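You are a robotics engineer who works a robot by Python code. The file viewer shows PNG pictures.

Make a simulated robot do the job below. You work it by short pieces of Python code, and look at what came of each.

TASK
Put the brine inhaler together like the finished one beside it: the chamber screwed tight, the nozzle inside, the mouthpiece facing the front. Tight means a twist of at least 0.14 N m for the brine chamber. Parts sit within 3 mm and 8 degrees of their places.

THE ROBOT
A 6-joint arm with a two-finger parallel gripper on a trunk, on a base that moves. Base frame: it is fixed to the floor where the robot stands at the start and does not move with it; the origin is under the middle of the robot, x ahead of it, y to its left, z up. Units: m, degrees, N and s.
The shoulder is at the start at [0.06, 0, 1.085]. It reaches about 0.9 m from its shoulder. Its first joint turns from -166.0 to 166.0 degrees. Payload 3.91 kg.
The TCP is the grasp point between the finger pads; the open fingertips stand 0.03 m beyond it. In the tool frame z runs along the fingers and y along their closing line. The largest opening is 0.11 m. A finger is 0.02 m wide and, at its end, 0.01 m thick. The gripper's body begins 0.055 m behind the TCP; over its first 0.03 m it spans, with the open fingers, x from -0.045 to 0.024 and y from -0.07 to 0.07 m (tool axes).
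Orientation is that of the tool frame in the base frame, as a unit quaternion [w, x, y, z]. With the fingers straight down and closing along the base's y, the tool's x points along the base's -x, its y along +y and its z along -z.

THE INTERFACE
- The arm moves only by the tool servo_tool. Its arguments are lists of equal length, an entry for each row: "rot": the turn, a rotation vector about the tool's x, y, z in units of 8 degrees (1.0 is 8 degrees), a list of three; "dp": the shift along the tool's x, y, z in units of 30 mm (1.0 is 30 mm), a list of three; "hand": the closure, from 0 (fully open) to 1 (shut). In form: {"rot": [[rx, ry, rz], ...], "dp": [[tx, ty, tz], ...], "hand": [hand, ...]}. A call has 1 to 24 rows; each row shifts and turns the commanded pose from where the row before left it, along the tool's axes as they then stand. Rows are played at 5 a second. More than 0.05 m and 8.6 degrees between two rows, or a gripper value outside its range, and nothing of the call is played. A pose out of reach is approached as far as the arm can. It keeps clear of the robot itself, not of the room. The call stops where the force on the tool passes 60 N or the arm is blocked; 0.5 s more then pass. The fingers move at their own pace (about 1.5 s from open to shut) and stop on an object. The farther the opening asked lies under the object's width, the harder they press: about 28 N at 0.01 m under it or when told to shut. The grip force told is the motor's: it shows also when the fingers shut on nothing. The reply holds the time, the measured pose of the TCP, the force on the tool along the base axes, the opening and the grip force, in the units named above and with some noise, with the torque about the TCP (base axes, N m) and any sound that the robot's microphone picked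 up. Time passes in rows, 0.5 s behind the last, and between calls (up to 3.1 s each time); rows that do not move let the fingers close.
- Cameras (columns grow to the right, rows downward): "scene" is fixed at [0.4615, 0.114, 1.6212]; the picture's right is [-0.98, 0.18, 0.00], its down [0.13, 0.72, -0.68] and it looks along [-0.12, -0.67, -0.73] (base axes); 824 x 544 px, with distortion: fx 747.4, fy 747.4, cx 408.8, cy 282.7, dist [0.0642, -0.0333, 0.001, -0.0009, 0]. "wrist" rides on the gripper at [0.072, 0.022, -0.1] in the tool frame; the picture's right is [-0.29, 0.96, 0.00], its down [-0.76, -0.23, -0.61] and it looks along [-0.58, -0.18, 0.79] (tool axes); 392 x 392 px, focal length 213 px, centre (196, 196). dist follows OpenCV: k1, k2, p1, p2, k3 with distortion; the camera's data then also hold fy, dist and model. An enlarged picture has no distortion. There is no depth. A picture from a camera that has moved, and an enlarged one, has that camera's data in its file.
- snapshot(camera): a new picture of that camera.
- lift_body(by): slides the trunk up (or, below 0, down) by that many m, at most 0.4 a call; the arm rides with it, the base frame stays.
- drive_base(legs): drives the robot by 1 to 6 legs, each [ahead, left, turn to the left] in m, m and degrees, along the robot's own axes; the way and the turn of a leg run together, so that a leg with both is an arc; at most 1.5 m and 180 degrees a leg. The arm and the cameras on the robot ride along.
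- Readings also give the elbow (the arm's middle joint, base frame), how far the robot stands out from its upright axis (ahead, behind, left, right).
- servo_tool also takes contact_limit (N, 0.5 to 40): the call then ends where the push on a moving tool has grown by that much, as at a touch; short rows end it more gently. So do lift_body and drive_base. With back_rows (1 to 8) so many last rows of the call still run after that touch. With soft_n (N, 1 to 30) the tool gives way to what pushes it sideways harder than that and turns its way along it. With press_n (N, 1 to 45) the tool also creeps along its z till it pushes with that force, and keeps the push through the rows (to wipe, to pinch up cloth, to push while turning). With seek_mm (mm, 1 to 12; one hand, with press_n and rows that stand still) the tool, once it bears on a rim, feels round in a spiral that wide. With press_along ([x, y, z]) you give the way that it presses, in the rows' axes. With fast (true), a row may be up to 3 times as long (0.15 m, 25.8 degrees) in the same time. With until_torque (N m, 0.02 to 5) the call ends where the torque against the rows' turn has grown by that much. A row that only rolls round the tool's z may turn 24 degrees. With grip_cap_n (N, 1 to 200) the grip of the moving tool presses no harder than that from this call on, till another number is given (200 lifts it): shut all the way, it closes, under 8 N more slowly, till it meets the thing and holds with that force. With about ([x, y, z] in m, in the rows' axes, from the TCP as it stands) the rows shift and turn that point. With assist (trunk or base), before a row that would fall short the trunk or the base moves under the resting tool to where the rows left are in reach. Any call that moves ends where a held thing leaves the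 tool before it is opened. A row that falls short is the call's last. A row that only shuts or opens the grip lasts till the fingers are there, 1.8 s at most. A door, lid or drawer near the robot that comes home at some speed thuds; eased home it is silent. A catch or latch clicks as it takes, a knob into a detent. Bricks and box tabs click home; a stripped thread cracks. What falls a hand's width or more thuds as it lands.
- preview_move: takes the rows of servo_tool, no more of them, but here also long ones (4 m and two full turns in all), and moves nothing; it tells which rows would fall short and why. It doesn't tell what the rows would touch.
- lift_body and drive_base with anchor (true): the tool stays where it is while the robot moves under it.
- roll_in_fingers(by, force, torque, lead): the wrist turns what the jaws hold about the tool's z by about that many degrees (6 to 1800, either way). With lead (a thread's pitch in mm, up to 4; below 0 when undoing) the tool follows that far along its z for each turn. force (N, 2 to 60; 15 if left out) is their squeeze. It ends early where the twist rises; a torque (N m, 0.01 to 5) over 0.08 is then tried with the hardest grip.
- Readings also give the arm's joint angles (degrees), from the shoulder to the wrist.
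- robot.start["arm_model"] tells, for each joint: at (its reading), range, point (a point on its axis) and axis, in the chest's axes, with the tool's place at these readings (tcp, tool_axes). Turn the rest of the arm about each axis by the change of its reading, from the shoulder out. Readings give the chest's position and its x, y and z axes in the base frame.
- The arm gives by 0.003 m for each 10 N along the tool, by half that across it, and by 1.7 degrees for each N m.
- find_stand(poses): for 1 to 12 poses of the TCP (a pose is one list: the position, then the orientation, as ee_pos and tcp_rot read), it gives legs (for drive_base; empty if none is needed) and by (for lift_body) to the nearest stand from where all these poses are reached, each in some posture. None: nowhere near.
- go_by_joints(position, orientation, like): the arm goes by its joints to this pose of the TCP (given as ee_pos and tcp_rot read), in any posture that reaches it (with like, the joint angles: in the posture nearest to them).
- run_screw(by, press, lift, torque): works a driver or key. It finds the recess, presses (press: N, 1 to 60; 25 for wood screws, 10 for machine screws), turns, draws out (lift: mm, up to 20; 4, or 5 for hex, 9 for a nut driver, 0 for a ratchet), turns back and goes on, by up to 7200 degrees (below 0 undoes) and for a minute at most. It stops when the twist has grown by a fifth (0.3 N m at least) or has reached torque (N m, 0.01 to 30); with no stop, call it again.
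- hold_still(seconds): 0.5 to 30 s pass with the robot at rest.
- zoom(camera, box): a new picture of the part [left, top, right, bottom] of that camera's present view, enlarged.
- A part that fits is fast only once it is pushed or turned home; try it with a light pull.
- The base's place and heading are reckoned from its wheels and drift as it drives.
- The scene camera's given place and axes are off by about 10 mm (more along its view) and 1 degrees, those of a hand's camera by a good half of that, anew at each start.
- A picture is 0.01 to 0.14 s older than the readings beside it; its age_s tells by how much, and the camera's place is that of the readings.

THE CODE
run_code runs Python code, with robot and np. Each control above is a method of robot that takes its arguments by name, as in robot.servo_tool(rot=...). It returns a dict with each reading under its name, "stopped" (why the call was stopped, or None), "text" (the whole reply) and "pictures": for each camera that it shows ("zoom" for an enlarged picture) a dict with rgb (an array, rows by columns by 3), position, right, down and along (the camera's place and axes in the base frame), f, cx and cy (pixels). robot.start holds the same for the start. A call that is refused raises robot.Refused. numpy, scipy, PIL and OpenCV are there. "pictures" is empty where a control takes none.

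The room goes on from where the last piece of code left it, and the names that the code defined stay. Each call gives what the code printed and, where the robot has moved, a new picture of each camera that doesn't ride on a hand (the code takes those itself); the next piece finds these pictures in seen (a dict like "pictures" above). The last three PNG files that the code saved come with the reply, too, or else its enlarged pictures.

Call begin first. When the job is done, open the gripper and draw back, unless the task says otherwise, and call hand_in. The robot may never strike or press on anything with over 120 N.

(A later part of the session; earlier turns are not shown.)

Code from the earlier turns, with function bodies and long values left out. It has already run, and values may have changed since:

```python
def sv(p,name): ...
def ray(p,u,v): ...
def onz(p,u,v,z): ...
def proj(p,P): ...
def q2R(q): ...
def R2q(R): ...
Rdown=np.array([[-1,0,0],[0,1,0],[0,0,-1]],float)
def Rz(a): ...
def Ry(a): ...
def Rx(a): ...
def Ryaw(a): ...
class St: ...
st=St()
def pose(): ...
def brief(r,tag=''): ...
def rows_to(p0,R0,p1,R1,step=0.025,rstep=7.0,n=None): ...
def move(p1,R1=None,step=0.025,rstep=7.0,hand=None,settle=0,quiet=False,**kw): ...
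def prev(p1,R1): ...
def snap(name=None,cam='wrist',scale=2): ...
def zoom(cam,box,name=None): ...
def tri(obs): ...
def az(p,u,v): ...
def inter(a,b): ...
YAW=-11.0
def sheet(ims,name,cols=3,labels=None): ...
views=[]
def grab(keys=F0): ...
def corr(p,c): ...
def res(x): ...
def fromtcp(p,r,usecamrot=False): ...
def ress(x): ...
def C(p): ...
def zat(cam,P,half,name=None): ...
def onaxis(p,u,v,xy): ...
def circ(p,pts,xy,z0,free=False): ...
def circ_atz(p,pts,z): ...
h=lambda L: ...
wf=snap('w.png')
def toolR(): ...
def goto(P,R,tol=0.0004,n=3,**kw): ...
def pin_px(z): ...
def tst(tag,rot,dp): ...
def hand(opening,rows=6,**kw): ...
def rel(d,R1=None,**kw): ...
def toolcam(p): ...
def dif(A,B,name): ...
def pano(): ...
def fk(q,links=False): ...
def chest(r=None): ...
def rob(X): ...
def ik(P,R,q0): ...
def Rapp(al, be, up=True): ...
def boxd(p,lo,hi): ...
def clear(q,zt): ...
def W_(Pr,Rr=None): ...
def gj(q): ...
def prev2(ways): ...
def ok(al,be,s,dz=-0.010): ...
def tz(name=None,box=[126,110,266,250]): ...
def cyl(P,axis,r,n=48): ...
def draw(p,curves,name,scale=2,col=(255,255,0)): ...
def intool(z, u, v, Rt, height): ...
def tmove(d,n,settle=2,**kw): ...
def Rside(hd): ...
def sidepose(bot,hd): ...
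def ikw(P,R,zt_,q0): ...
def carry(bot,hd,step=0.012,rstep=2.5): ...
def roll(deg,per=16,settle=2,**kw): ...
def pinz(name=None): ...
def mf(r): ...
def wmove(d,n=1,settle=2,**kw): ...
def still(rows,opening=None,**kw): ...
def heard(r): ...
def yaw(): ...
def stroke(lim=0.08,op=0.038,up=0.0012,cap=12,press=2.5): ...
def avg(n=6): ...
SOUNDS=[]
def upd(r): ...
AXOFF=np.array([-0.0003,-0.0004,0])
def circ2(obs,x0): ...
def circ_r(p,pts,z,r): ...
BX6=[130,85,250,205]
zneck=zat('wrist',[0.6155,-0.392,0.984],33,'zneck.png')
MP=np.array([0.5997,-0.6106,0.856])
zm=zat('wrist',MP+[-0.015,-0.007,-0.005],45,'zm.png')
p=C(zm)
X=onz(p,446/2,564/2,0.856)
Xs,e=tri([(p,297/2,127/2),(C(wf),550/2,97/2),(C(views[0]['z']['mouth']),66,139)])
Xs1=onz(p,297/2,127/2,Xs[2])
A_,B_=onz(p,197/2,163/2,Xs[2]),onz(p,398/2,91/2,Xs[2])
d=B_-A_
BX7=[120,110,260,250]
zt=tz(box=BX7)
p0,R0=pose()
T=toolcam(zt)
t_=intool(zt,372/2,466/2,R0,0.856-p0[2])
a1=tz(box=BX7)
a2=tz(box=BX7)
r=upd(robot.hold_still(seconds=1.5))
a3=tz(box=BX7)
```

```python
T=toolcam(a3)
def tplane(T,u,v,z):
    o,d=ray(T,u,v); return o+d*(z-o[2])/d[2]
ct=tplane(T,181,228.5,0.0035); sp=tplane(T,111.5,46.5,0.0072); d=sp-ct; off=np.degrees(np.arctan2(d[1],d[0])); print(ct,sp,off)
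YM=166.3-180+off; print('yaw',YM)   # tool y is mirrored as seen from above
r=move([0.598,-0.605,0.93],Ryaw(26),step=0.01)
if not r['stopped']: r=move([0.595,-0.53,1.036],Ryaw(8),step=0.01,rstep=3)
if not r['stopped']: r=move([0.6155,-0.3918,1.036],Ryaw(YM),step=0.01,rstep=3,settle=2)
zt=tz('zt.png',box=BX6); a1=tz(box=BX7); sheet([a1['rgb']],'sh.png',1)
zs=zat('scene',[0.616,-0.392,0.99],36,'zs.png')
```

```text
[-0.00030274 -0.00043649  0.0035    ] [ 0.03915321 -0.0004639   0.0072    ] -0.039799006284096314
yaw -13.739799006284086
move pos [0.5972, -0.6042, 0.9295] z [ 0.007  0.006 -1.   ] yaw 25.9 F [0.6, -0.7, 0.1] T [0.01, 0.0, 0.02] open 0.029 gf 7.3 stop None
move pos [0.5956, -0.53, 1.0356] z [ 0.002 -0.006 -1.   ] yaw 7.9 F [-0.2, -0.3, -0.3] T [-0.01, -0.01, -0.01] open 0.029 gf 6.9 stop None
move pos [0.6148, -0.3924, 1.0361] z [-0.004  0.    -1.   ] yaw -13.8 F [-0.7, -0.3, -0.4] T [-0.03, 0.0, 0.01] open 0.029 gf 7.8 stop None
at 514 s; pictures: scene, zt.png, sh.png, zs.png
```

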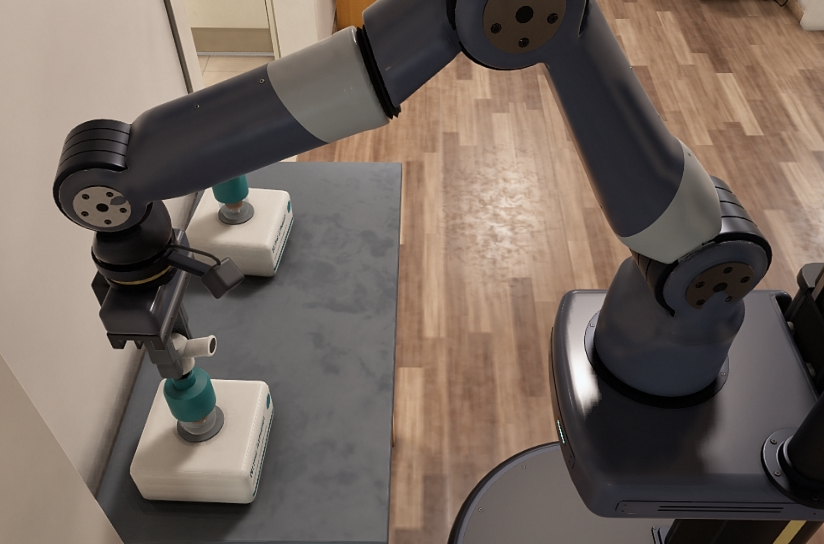

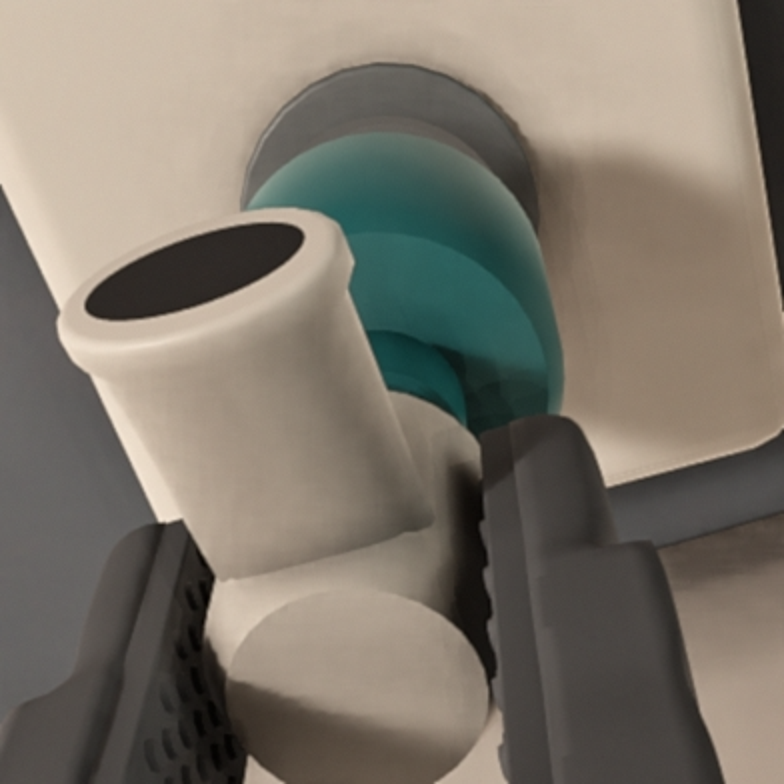

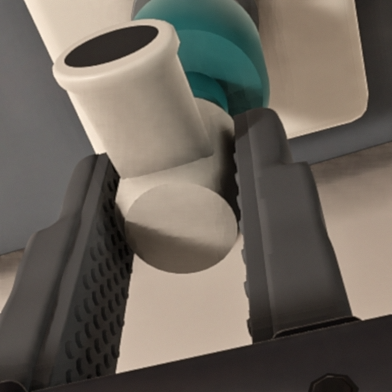

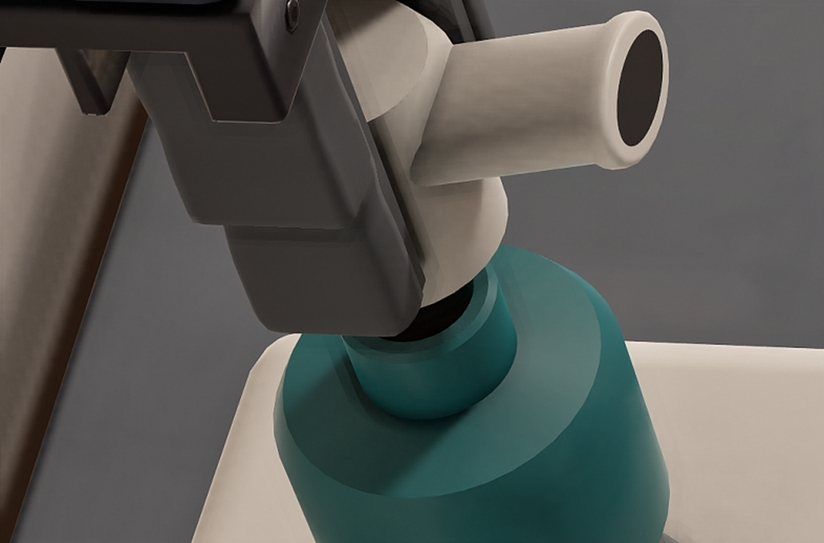

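```python
p0,R0=pose(); zb_=p0[2]-0.040
ms=[(424,306),(462,288),(490,260),(505,232),(508,212)]
ss_=[(284,410),(330,478),(410,497),(520,462),(590,390),(600,340),(560,265)]
sw=h([(350,234),(400,232),(470,255),(520,305),(547,370)]); mw=h([(388,391),(430,402),(465,428),(478,445)])
print('shoulder',circ2([(C(zt),sw),(C(zs),ss_)],[0.616,-0.392,0.968,0.0218]))
S_s=circ_r(C(zs),ss_,0.969,0.0218); M_s=circ_r(C(zs),ms,zb_,0.0148)
S_w=circ_r(C(zt),sw,0.969,0.0218); M_w=circ_r(C(zt),mw,zb_,0.0148); Mt=onz(C(zt),358/2,697/2,p0[2]-0.0035)
print('scene',S_s,M_s); print('wrist',S_w,M_w,Mt)
```

```text
shoulder (array([ 0.616 , -0.3913,  0.9684,  0.0219]), np.float64(0.0004))
scene (array([ 0.616 , -0.3908]), 0.0003) (array([ 0.616 , -0.3946]), 0.0001)
wrist (array([ 0.6154, -0.3912]), 0.0002) (array([ 0.616 , -0.3923]), 0.0001) [ 0.61565632 -0.39195157  1.0326    ]
at 514 s; pictures: none, as the robot has not moved
```

```python
r=wmove([0,0.001,-0.008],3,settle=1,contact_limit=2.5)
if not r['stopped']: r=wmove([0,0,-0.021],20,settle=2,contact_limit=3)
print(avg(3),'bottom',pose()[0][2]-0.040)
zt=tz('zt.png',box=BX6); zs=zat('scene',[0.616,-0.392,0.985],36)
draw(C(zs),[cyl([0.616,-0.3913,0.9707],[0,0,1],0.0148)],'zs.png',scale=1,col=(255,0,0));
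```

```text
t pos [0.6151, -0.391, 1.0294] z [-0.004  0.002 -1.   ] yaw -13.8 F [-0.5, -0.5, -0.5] T [-0.04, -0.01, -0.01] open 0.029 gf 7.0 stop None
t pos [0.6136, -0.3918, 1.0162] z [-0.004  0.002 -1.   ] yaw -13.8 F [-0.2, 0.7, -1.4] T [0.05, -0.02, -0.01] open 0.029 gf 7.6 stop stopped in row 14: the force on the tool changed by as much as was asked; the commanded pose now lies on the row's line, as far along as the tool got
(array([-0.23,  1.3 , -2.2 ]), array([0.033, 0.01 , 0.   ])) bottom 0.9763
at 520 s; pictures: scene, zt.png, zs.png
```

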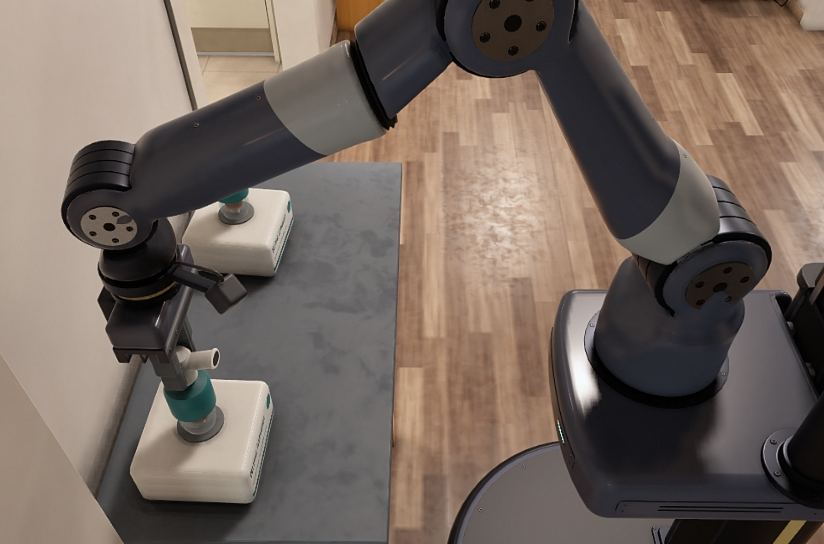

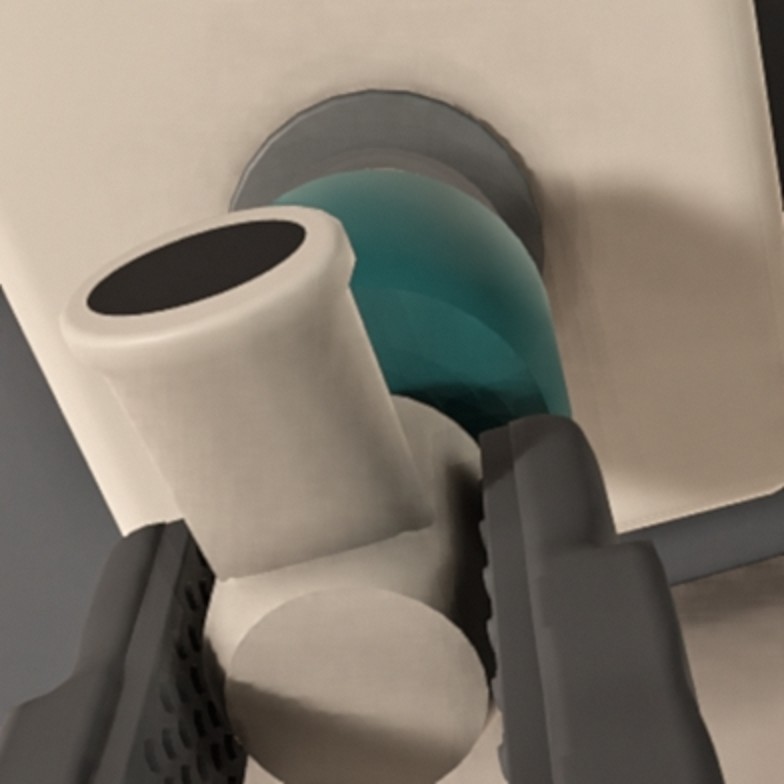

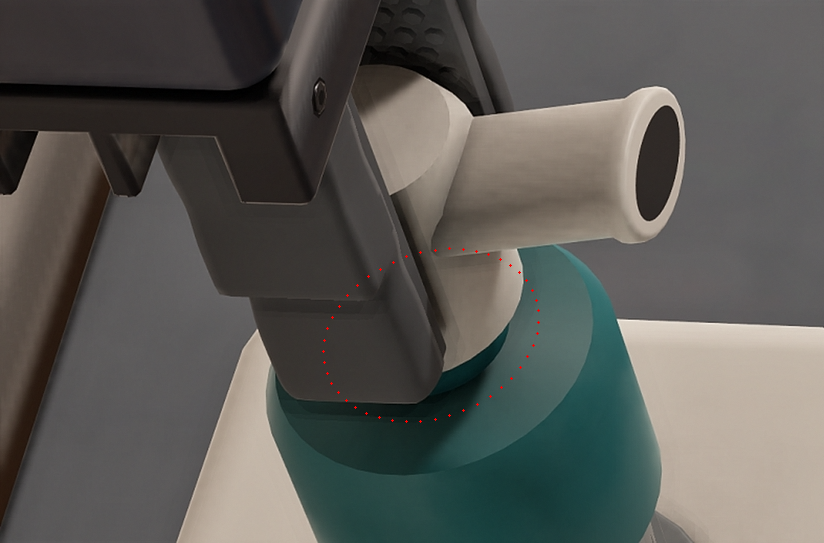

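```python
r=still(6,0.023,grip_cap_n=16); brief(r)
for i in range(14):
    r=wmove([0,0,-0.001],1,settle=4); f=mf(r); print('    ',f,round(pose()[0][2]-0.040,4))
    if f[2]>11 or r['stopped']: break
zt=tz('zt.png',box=BX6); zs=zat('scene',[0.616,-0.392,0.985],36)
draw(C(zs),[cyl([0.616,-0.3913,0.9707],[0,0,1],0.0148)],'zs.png',scale=1,col=(255,0,0));
```

```text
pos [0.6138, -0.3914, 1.0163] z [-0.006 -0.001 -1.   ] yaw -13.8 F [-0.7, -2.3, -1.0] T [-0.09, 0.0, -0.04] open 0.0291 gf 16.9 stop None
t pos [0.6138, -0.3917, 1.0163] z [-0.006  0.001 -1.   ] yaw -13.8 F [-0.8, -0.9, -0.8] T [0.01, -0.02, 0.01] open 0.0291 gf 16.5 stop None
     [-0.15 -0.26 -1.09] 0.9763
t pos [0.6137, -0.3918, 1.0162] z [-0.006  0.001 -1.   ] yaw -13.8 F [0.2, 0.7, 1.8] T [0.04, -0.05, 0.0] open 0.0291 gf 16.1 stop None
     [-0.16  0.69  1.68] 0.9762
t pos [0.6159, -0.391, 1.0146] z [-0.006  0.001 -1.   ] yaw -13.8 F [0.2, 0.1, 1.9] T [0.04, -0.05, -0.03] open 0.0291 gf 16.1 stop None
     [0.29 0.72 1.48] 0.9746
t pos [0.6149, -0.3909, 1.0156] z [-0.004 -0.002 -1.   ] yaw -13.8 F [1.2, -1.4, 3.2] T [-0.05, -0.01, -0.02] open 0.0291 gf 16.8 stop None
     [ 0.49 -0.29  3.  ] 0.9756
t pos [0.6148, -0.3911, 1.0153] z [-0.002  0.    -1.   ] yaw -13.7 F [-0.2, 0.4, 2.9] T [-0.01, -0.01, 0.0] open 0.0291 gf 16.7 stop None
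     [0.27 0.16 3.81] 0.9753
t pos [0.6152, -0.3917, 1.0131] z [-0.002  0.    -1.   ] yaw -13.8 F [0.6, 0.8, 6.2] T [0.05, -0.04, 0.01] open 0.0291 gf 16.6 stop None
     [0.3  1.07 5.09] 0.9731
t pos [0.6153, -0.3914, 1.0128] z [-0.002 -0.004 -1.   ] yaw -13.8 F [0.9, -0.5, 5.7] T [0.0, -0.03, -0.04] open 0.0291 gf 16.2 stop None
     [ 0.35 -0.77  5.65] 0.9728
t pos [0.615, -0.3922, 1.0122] z [-0.002 -0.004 -1.   ] yaw -13.8 F [0.4, -2.0, 7.1] T [-0.02, 0.01, -0.03] open 0.0291 gf 16.5 stop None
     [-0.18 -1.02  7.02] 0.9722
t pos [0.6149, -0.3924, 1.0119] z [-0.002 -0.002 -1.   ] yaw -13.8 F [-0.4, 0.3, 6.9] T [0.06, -0.02, 0.02] open 0.0291 gf 16.7 stop None
     [-0.09  0.54  7.67] 0.9719
t pos [0.6154, -0.3909, 1.0105] z [-0.002 -0.004 -1.   ] yaw -13.8 F [0.8, -1.2, 5.7] T [-0.02, 0.0, -0.01] open 0.0291 gf 16.0 stop None
     [-0.09 -0.39  5.98] 0.9705
   !! ['heard: snap']
t pos [0.6163, -0.391, 1.0088] z [-0.002 -0.004 -1.   ] yaw -13.8 F [-0.8, -0.7, 6.2] T [-0.03, 0.07, 0.02] open 0.0291 gf 16.4 stop None
     [-0.36 -0.82  5.91] 0.9688
t pos [0.6141, -0.3915, 1.0074] z [-0.002 -0.004 -1.   ] yaw -13.8 F [-0.2, -0.7, 7.1] T [-0.04, 0.02, -0.02] open 0.0291 gf 16.7 stop None
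     [-0.22 -1.45  6.65] 0.9674
t pos [0.614, -0.3915, 1.0073] z [-0.002 -0.004 -1.   ] yaw -13.8 F [-0.4, -0.6, 8.6] T [0.02, 0.03, 0.03] open 0.0291 gf 16.6 stop None
     [-0.73 -0.91  7.71] 0.9673
t pos [0.614, -0.3915, 1.0071] z [-0.    -0.004 -1.   ] yaw -13.8 F [-1.1, -1.6, 9.6] T [-0.06, 0.05, 0.0] open 0.0291 gf 16.2 stop None
     [-0.36 -0.74  9.74] 0.9671
at 536 s; pictures: scene, zt.png, zs.png
```

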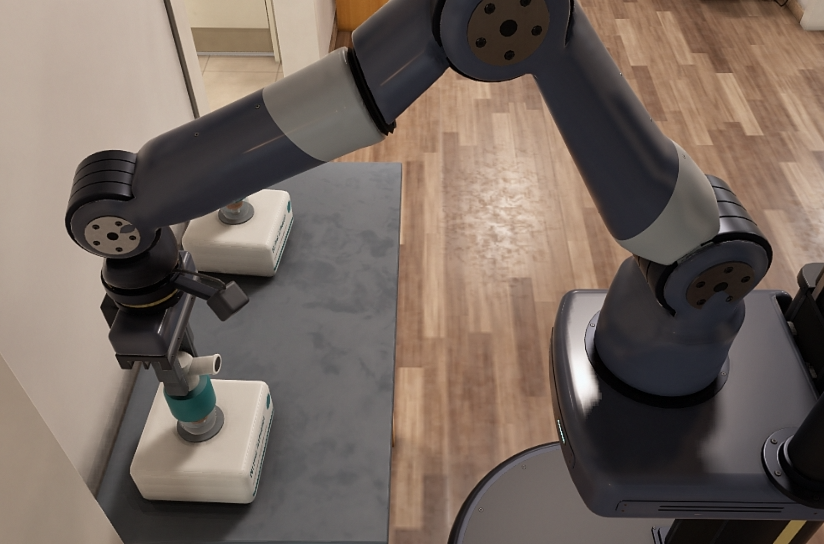

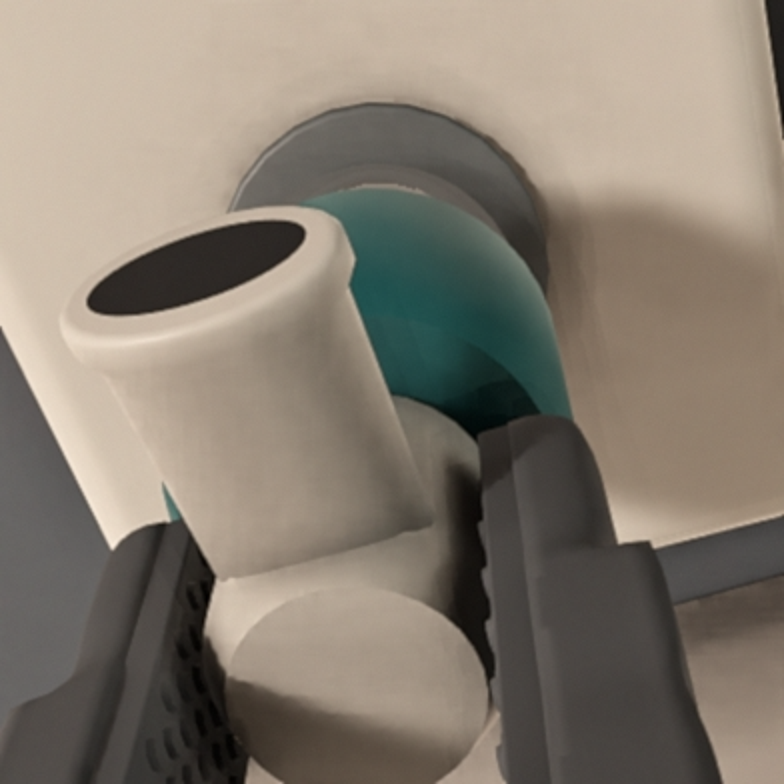

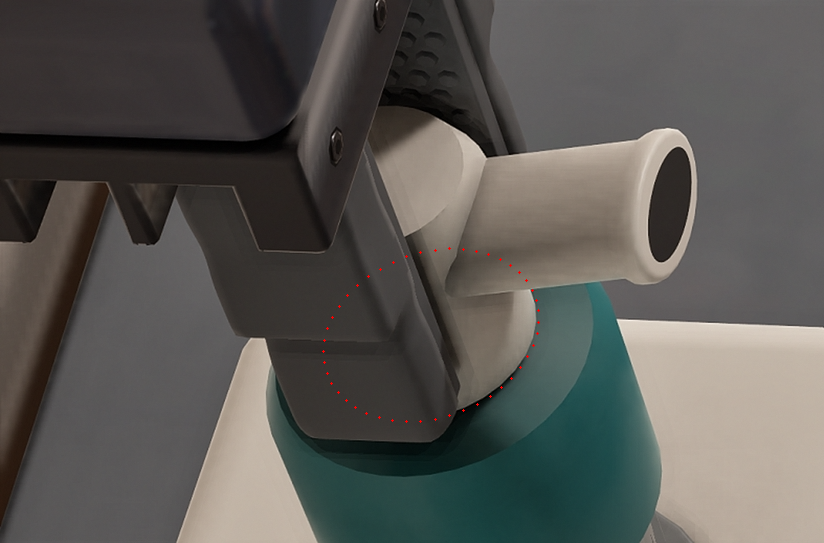

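```python
for i in range(3):
    r=wmove([0,0,-0.0008],1,settle=4); f=mf(r); print('    ',f)
    if f[2]>13: break
r=wmove([0,0,0.003],2,settle=4); print(mf(r))
for i in range(6):
    r=wmove([0,0,0.0007],1,settle=4); f=mf(r); print('    ',f)
    if f[2]<-1.2: break
r=wmove([0,0,-0.002],1,settle=4); print(mf(r))
r=wmove([0,0,0.001],1,settle=4); print(mf(r))
hand(0.06,rows=5)
wmove([0,0,0.06],4,settle=1)
zfin_w=zat('wrist',[0.60,-0.388,1.0],60,'zfin_w.png')
move([0.50,-0.38,1.08],Rz(YAW)@Ry(-15)@Rdown)
```

```text
t pos [0.614, -0.3915, 1.0071] z [-0.    -0.004 -1.   ] yaw -13.8 F [-0.5, -1.2, 11.1] T [-0.01, 0.07, 0.01] open 0.0291 gf 16.2 stop None
     [-0.99 -1.21 11.9 ]
t pos [0.614, -0.3915, 1.007] z [-0.    -0.004 -1.   ] yaw -13.8 F [-1.1, -1.1, 11.6] T [0.0, 0.07, 0.0] open 0.0291 gf 16.4 stop None
     [-0.88 -0.97 11.71]
t pos [0.614, -0.3918, 1.007] z [ 0.  0. -1.] yaw -13.8 F [-1.6, 0.1, 14.0] T [0.0, 0.04, -0.01] open 0.0291 gf 16.6 stop None
     [-0.55  0.61 13.81]
t pos [0.614, -0.3918, 1.007] z [ 0.  0. -1.] yaw -13.8 F [-0.3, 0.5, 7.8] T [0.01, 0.01, -0.03] open 0.0291 gf 16.4 stop None
[0.09 0.47 7.81]
t pos [0.6141, -0.3916, 1.007] z [-0.002 -0.002 -1.   ] yaw -13.7 F [-0.7, -0.5, 5.7] T [-0.02, 0.02, -0.01] open 0.0291 gf 16.4 stop None
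     [-0.03 -0.82  5.96]
t pos [0.6141, -0.3916, 1.007] z [-0.002 -0.002 -1.   ] yaw -13.7 F [-1.0, -1.6, 6.6] T [-0.01, 0.07, -0.06] open 0.0291 gf 16.6 stop None
     [-0.31 -0.7   5.69]
t pos [0.614, -0.3918, 1.007] z [-0.002 -0.002 -1.   ] yaw -13.7 F [0.5, 0.0, 4.2] T [0.05, 0.0, 0.0] open 0.0291 gf 16.5 stop None
     [0.2  0.45 3.94]
t pos [0.6141, -0.3916, 1.0071] z [-0.004 -0.003 -1.   ] yaw -13.9 F [0.5, -1.4, 2.3] T [-0.04, 0.01, -0.02] open 0.0291 gf 16.4 stop None
     [-0.21 -0.91  2.04]
t pos [0.6141, -0.3915, 1.0071] z [-0.004 -0.003 -1.   ] yaw -13.9 F [-0.2, -2.2, 2.9] T [-0.06, 0.0, -0.01] open 0.0291 gf 16.4 stop None
     [ 0.25 -1.49  2.37]
t pos [0.614, -0.3918, 1.0071] z [-0.004 -0.002 -1.   ] yaw -13.9 F [-0.3, 0.7, -0.7] T [0.02, 0.03, 0.01] open 0.0291 gf 17.0 stop None
     [ 0.5  -0.03 -0.2 ]
t pos [0.6141, -0.3916, 1.0071] z [-0.004 -0.003 -1.   ] yaw -13.9 F [0.3, -0.9, 4.3] T [0.02, 0.04, 0.02] open 0.0291 gf 16.3 stop None
[ 0.01 -0.41  3.82]
t pos [0.614, -0.3918, 1.0071] z [-0.004 -0.002 -1.   ] yaw -13.9 F [0.3, 0.1, 2.0] T [0.04, 0.02, 0.01] open 0.0291 gf 16.7 stop None
[0.26 0.46 2.05]
hand pos [0.6147, -0.3909, 1.0066] z [-0.004 -0.002 -1.   ] yaw -13.9 F [-0.4, -0.7, 0.6] T [0.01, -0.02, -0.01] open 0.0599 gf 0.0 stop None
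t pos [0.6149, -0.3917, 1.0686] z [-0.004 -0.002 -1.   ] yaw -13.9 F [0.6, 0.4, -0.3] T [-0.01, -0.01, 0.04] open 0.0599 gf 0.0 stop None
move pos [0.498, -0.3795, 1.0799] z [ 0.263 -0.045 -0.964] yaw -10.9 F [0.4, -0.1, 0.5] T [-0.01, 0.01, 0.01] open 0.0599 gf 0.1 stop None
at 554 s; pictures: scene, zfin_w.png
```

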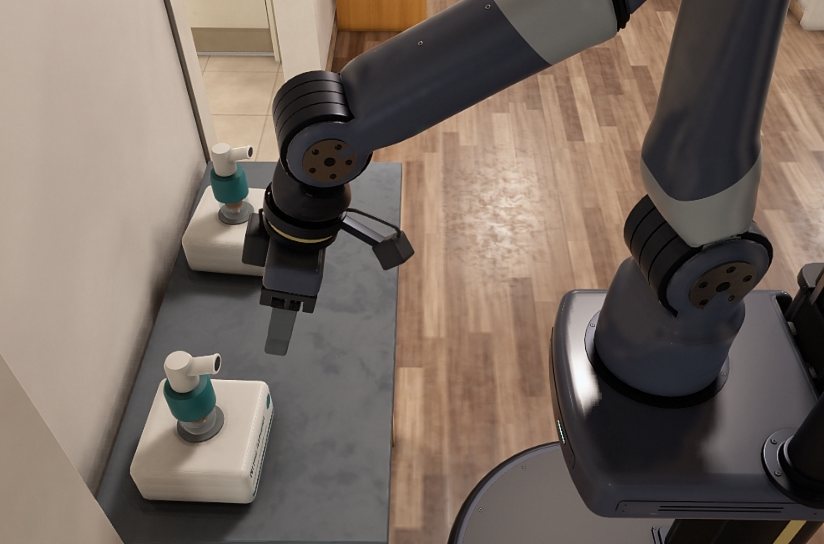

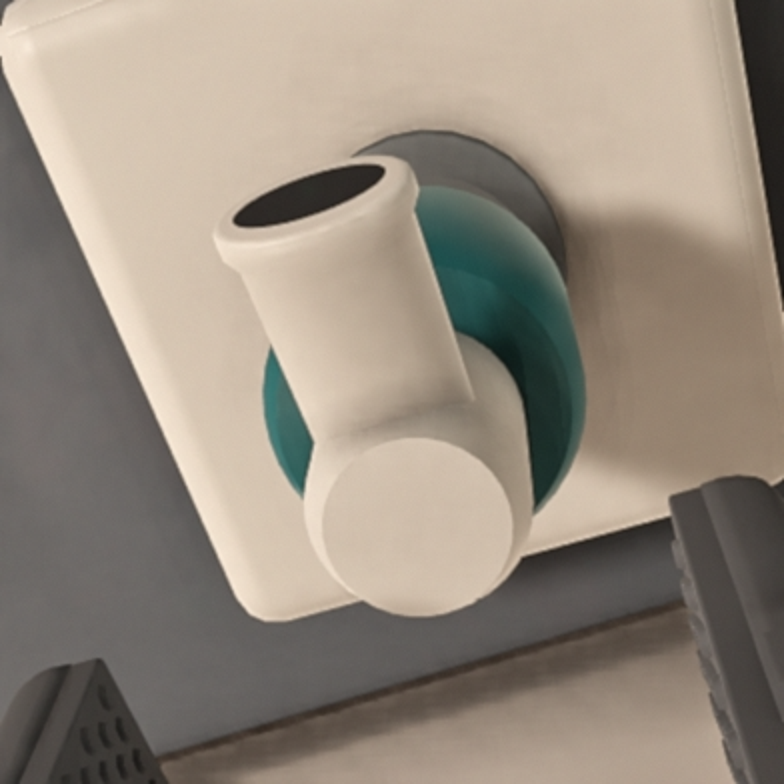

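```python
move([0.46,-0.37,1.04],Rz(YAW-2)@Ry(-30)@Rdown,hand=0.0)
P=[0.485,-0.36,1.0];R=Rz(-13)@Ry(-45)@Rdown
t=prev(P,R); print(t)
if 'every' in t: move(P,R,settle=2)
zf2=zat('wrist',[0.616,-0.392,0.95],66,'zf2.png')
move([0.42,-0.40,1.12],Rz(YAW)@Ry(-10)@Rdown)
move([0.36,-0.52,1.20],Ryaw(YAW),settle=2)
zsf=zoom('scene',[130,335,290,455],'zsf.png')
za2=zoom('scene',[190,135,280,235],'za2.png')
print(SOUNDS, st.r['opening'])
```

```text
move pos [0.4615, -0.3717, 1.0393] z [ 0.48  -0.109 -0.87 ] yaw -13.0 F [-0.5, 0.7, 0.7] T [0.01, -0.06, 0.02] open 0.11 gf 0.0 stop None
every row is in reach
move pos [0.485, -0.3584, 0.9994] z [ 0.688 -0.162 -0.707] yaw -13.0 F [-0.7, 0.0, -0.2] T [-0.02, -0.02, -0.02] open 0.11 gf 0.1 stop None
move pos [0.4178, -0.4002, 1.1201] z [ 0.173 -0.029 -0.984] yaw -11.0 F [-0.7, -0.4, -0.6] T [-0.03, 0.0, 0.0] open 0.11 gf 0.2 stop None
move pos [0.3608, -0.5197, 1.199] z [ 0.001 -0.006 -1.   ] yaw -11.1 F [-0.2, 0.1, -0.4] T [0.0, 0.01, 0.0] open 0.11 gf 0.0 stop None
[(469.1, ['heard: snap']), (533.0, ['heard: snap'])] 0.11
at 561 s; pictures: scene, zf2.png, zsf.png, za2.png
```

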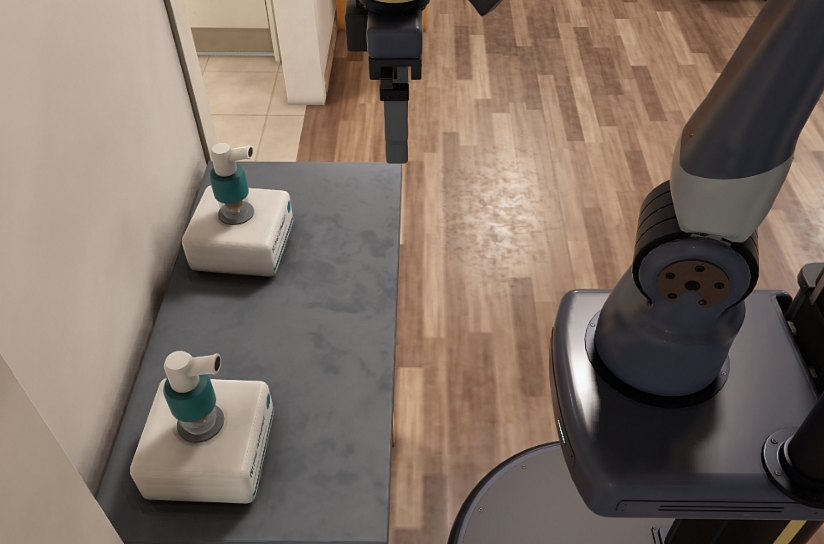

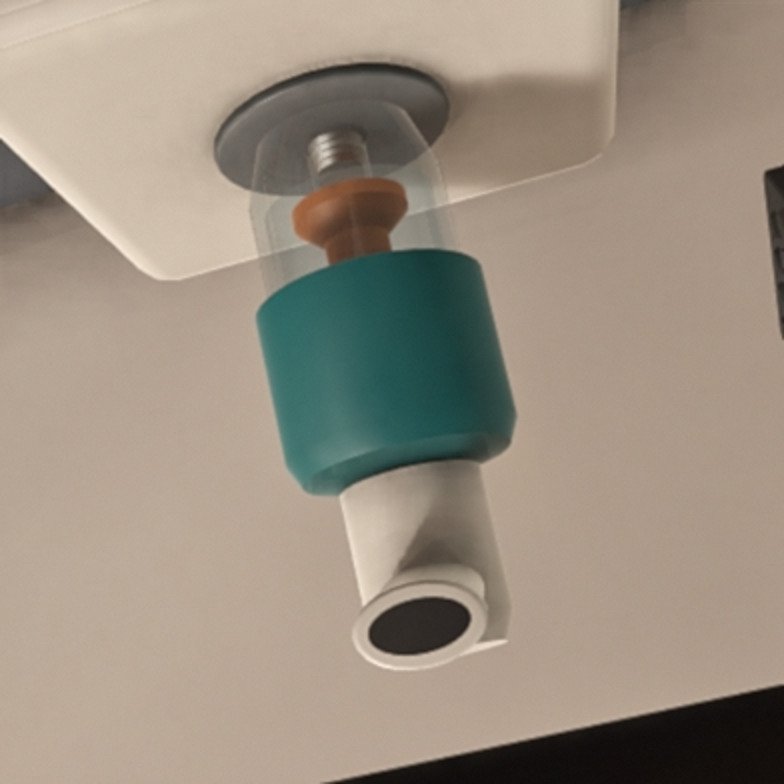

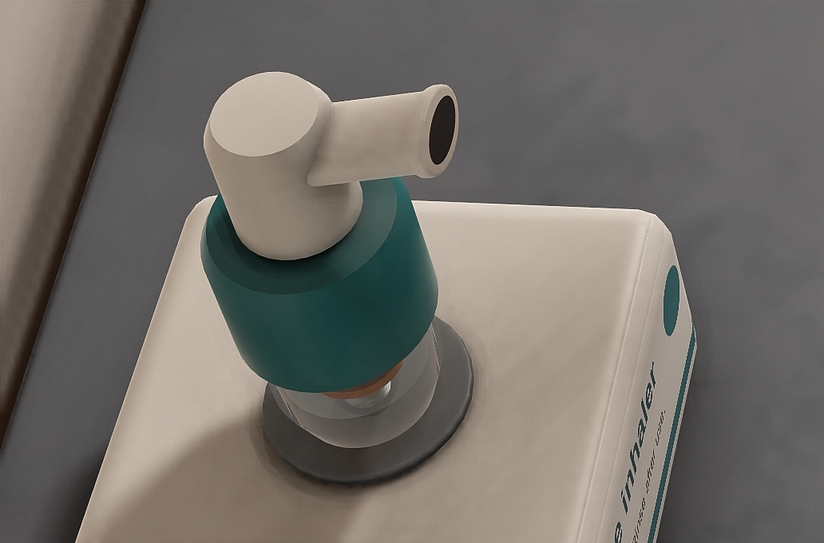

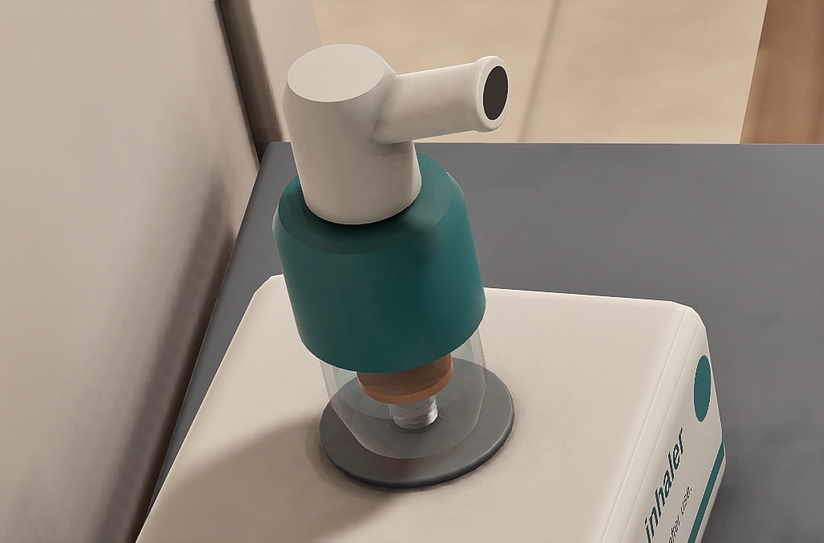

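```python
p=C(zf2); ax=[0.6158,-0.3918]
print('disc',circ(p,h([(214,150),(449,105),(300,196),(240,185),(425,148)]),ax,0.89),'(finished 0.8919)')
print('noz foot',circ(p,h([(294,210),(404,185),(325,187),(360,179),(385,178)]),ax,0.91),'(finished 0.9077)')
print('teal foot',circ(p,h([(256,316),(481,263),(320,270),(390,251),(440,250)]),ax,0.92),'(finished 0.9285)')
print('mouth foot',circ(p,h([(339,497),(479,462),(380,474),(430,461)]),ax,0.97),'(finished 0.9692)')
Xt,e=tri([(C(zfin_w),417/2,526/2),(C(zsf),264,114)]); print('top',Xt,e,'(finished z 1.0064)')
Xs,e=tri([(C(zf2),420/2,625/2),(C(zsf),442,130),(C(zfin_w),309/2,195/2)]); d=Xs-Xt; print('spout',Xs,e,np.degrees(np.arctan2(d[1],d[0])),'front 166.3')
```

```text
disc (array([0.8927, 0.0257]), np.float64(0.001)) (finished 0.8919)
noz foot (array([0.9085, 0.0127]), np.float64(0.0003)) (finished 0.9077)
teal foot (array([0.9297, 0.0245]), np.float64(0.0004)) (finished 0.9285)
mouth foot (array([0.9695, 0.0149]), np.float64(0.0006)) (finished 0.9692)
top [ 0.61591795 -0.39367084  1.0035097 ] [0.0009, 0.0009] (finished z 1.0064)
spout [ 0.57678235 -0.38247769  1.0023711 ] [0.0008, 0.0007, 0.0011] 164.03897713242452 front 166.3
at 561 s; pictures: none, as the robot has not moved
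```

Request:
hand_in()

```text
Handed in.
```

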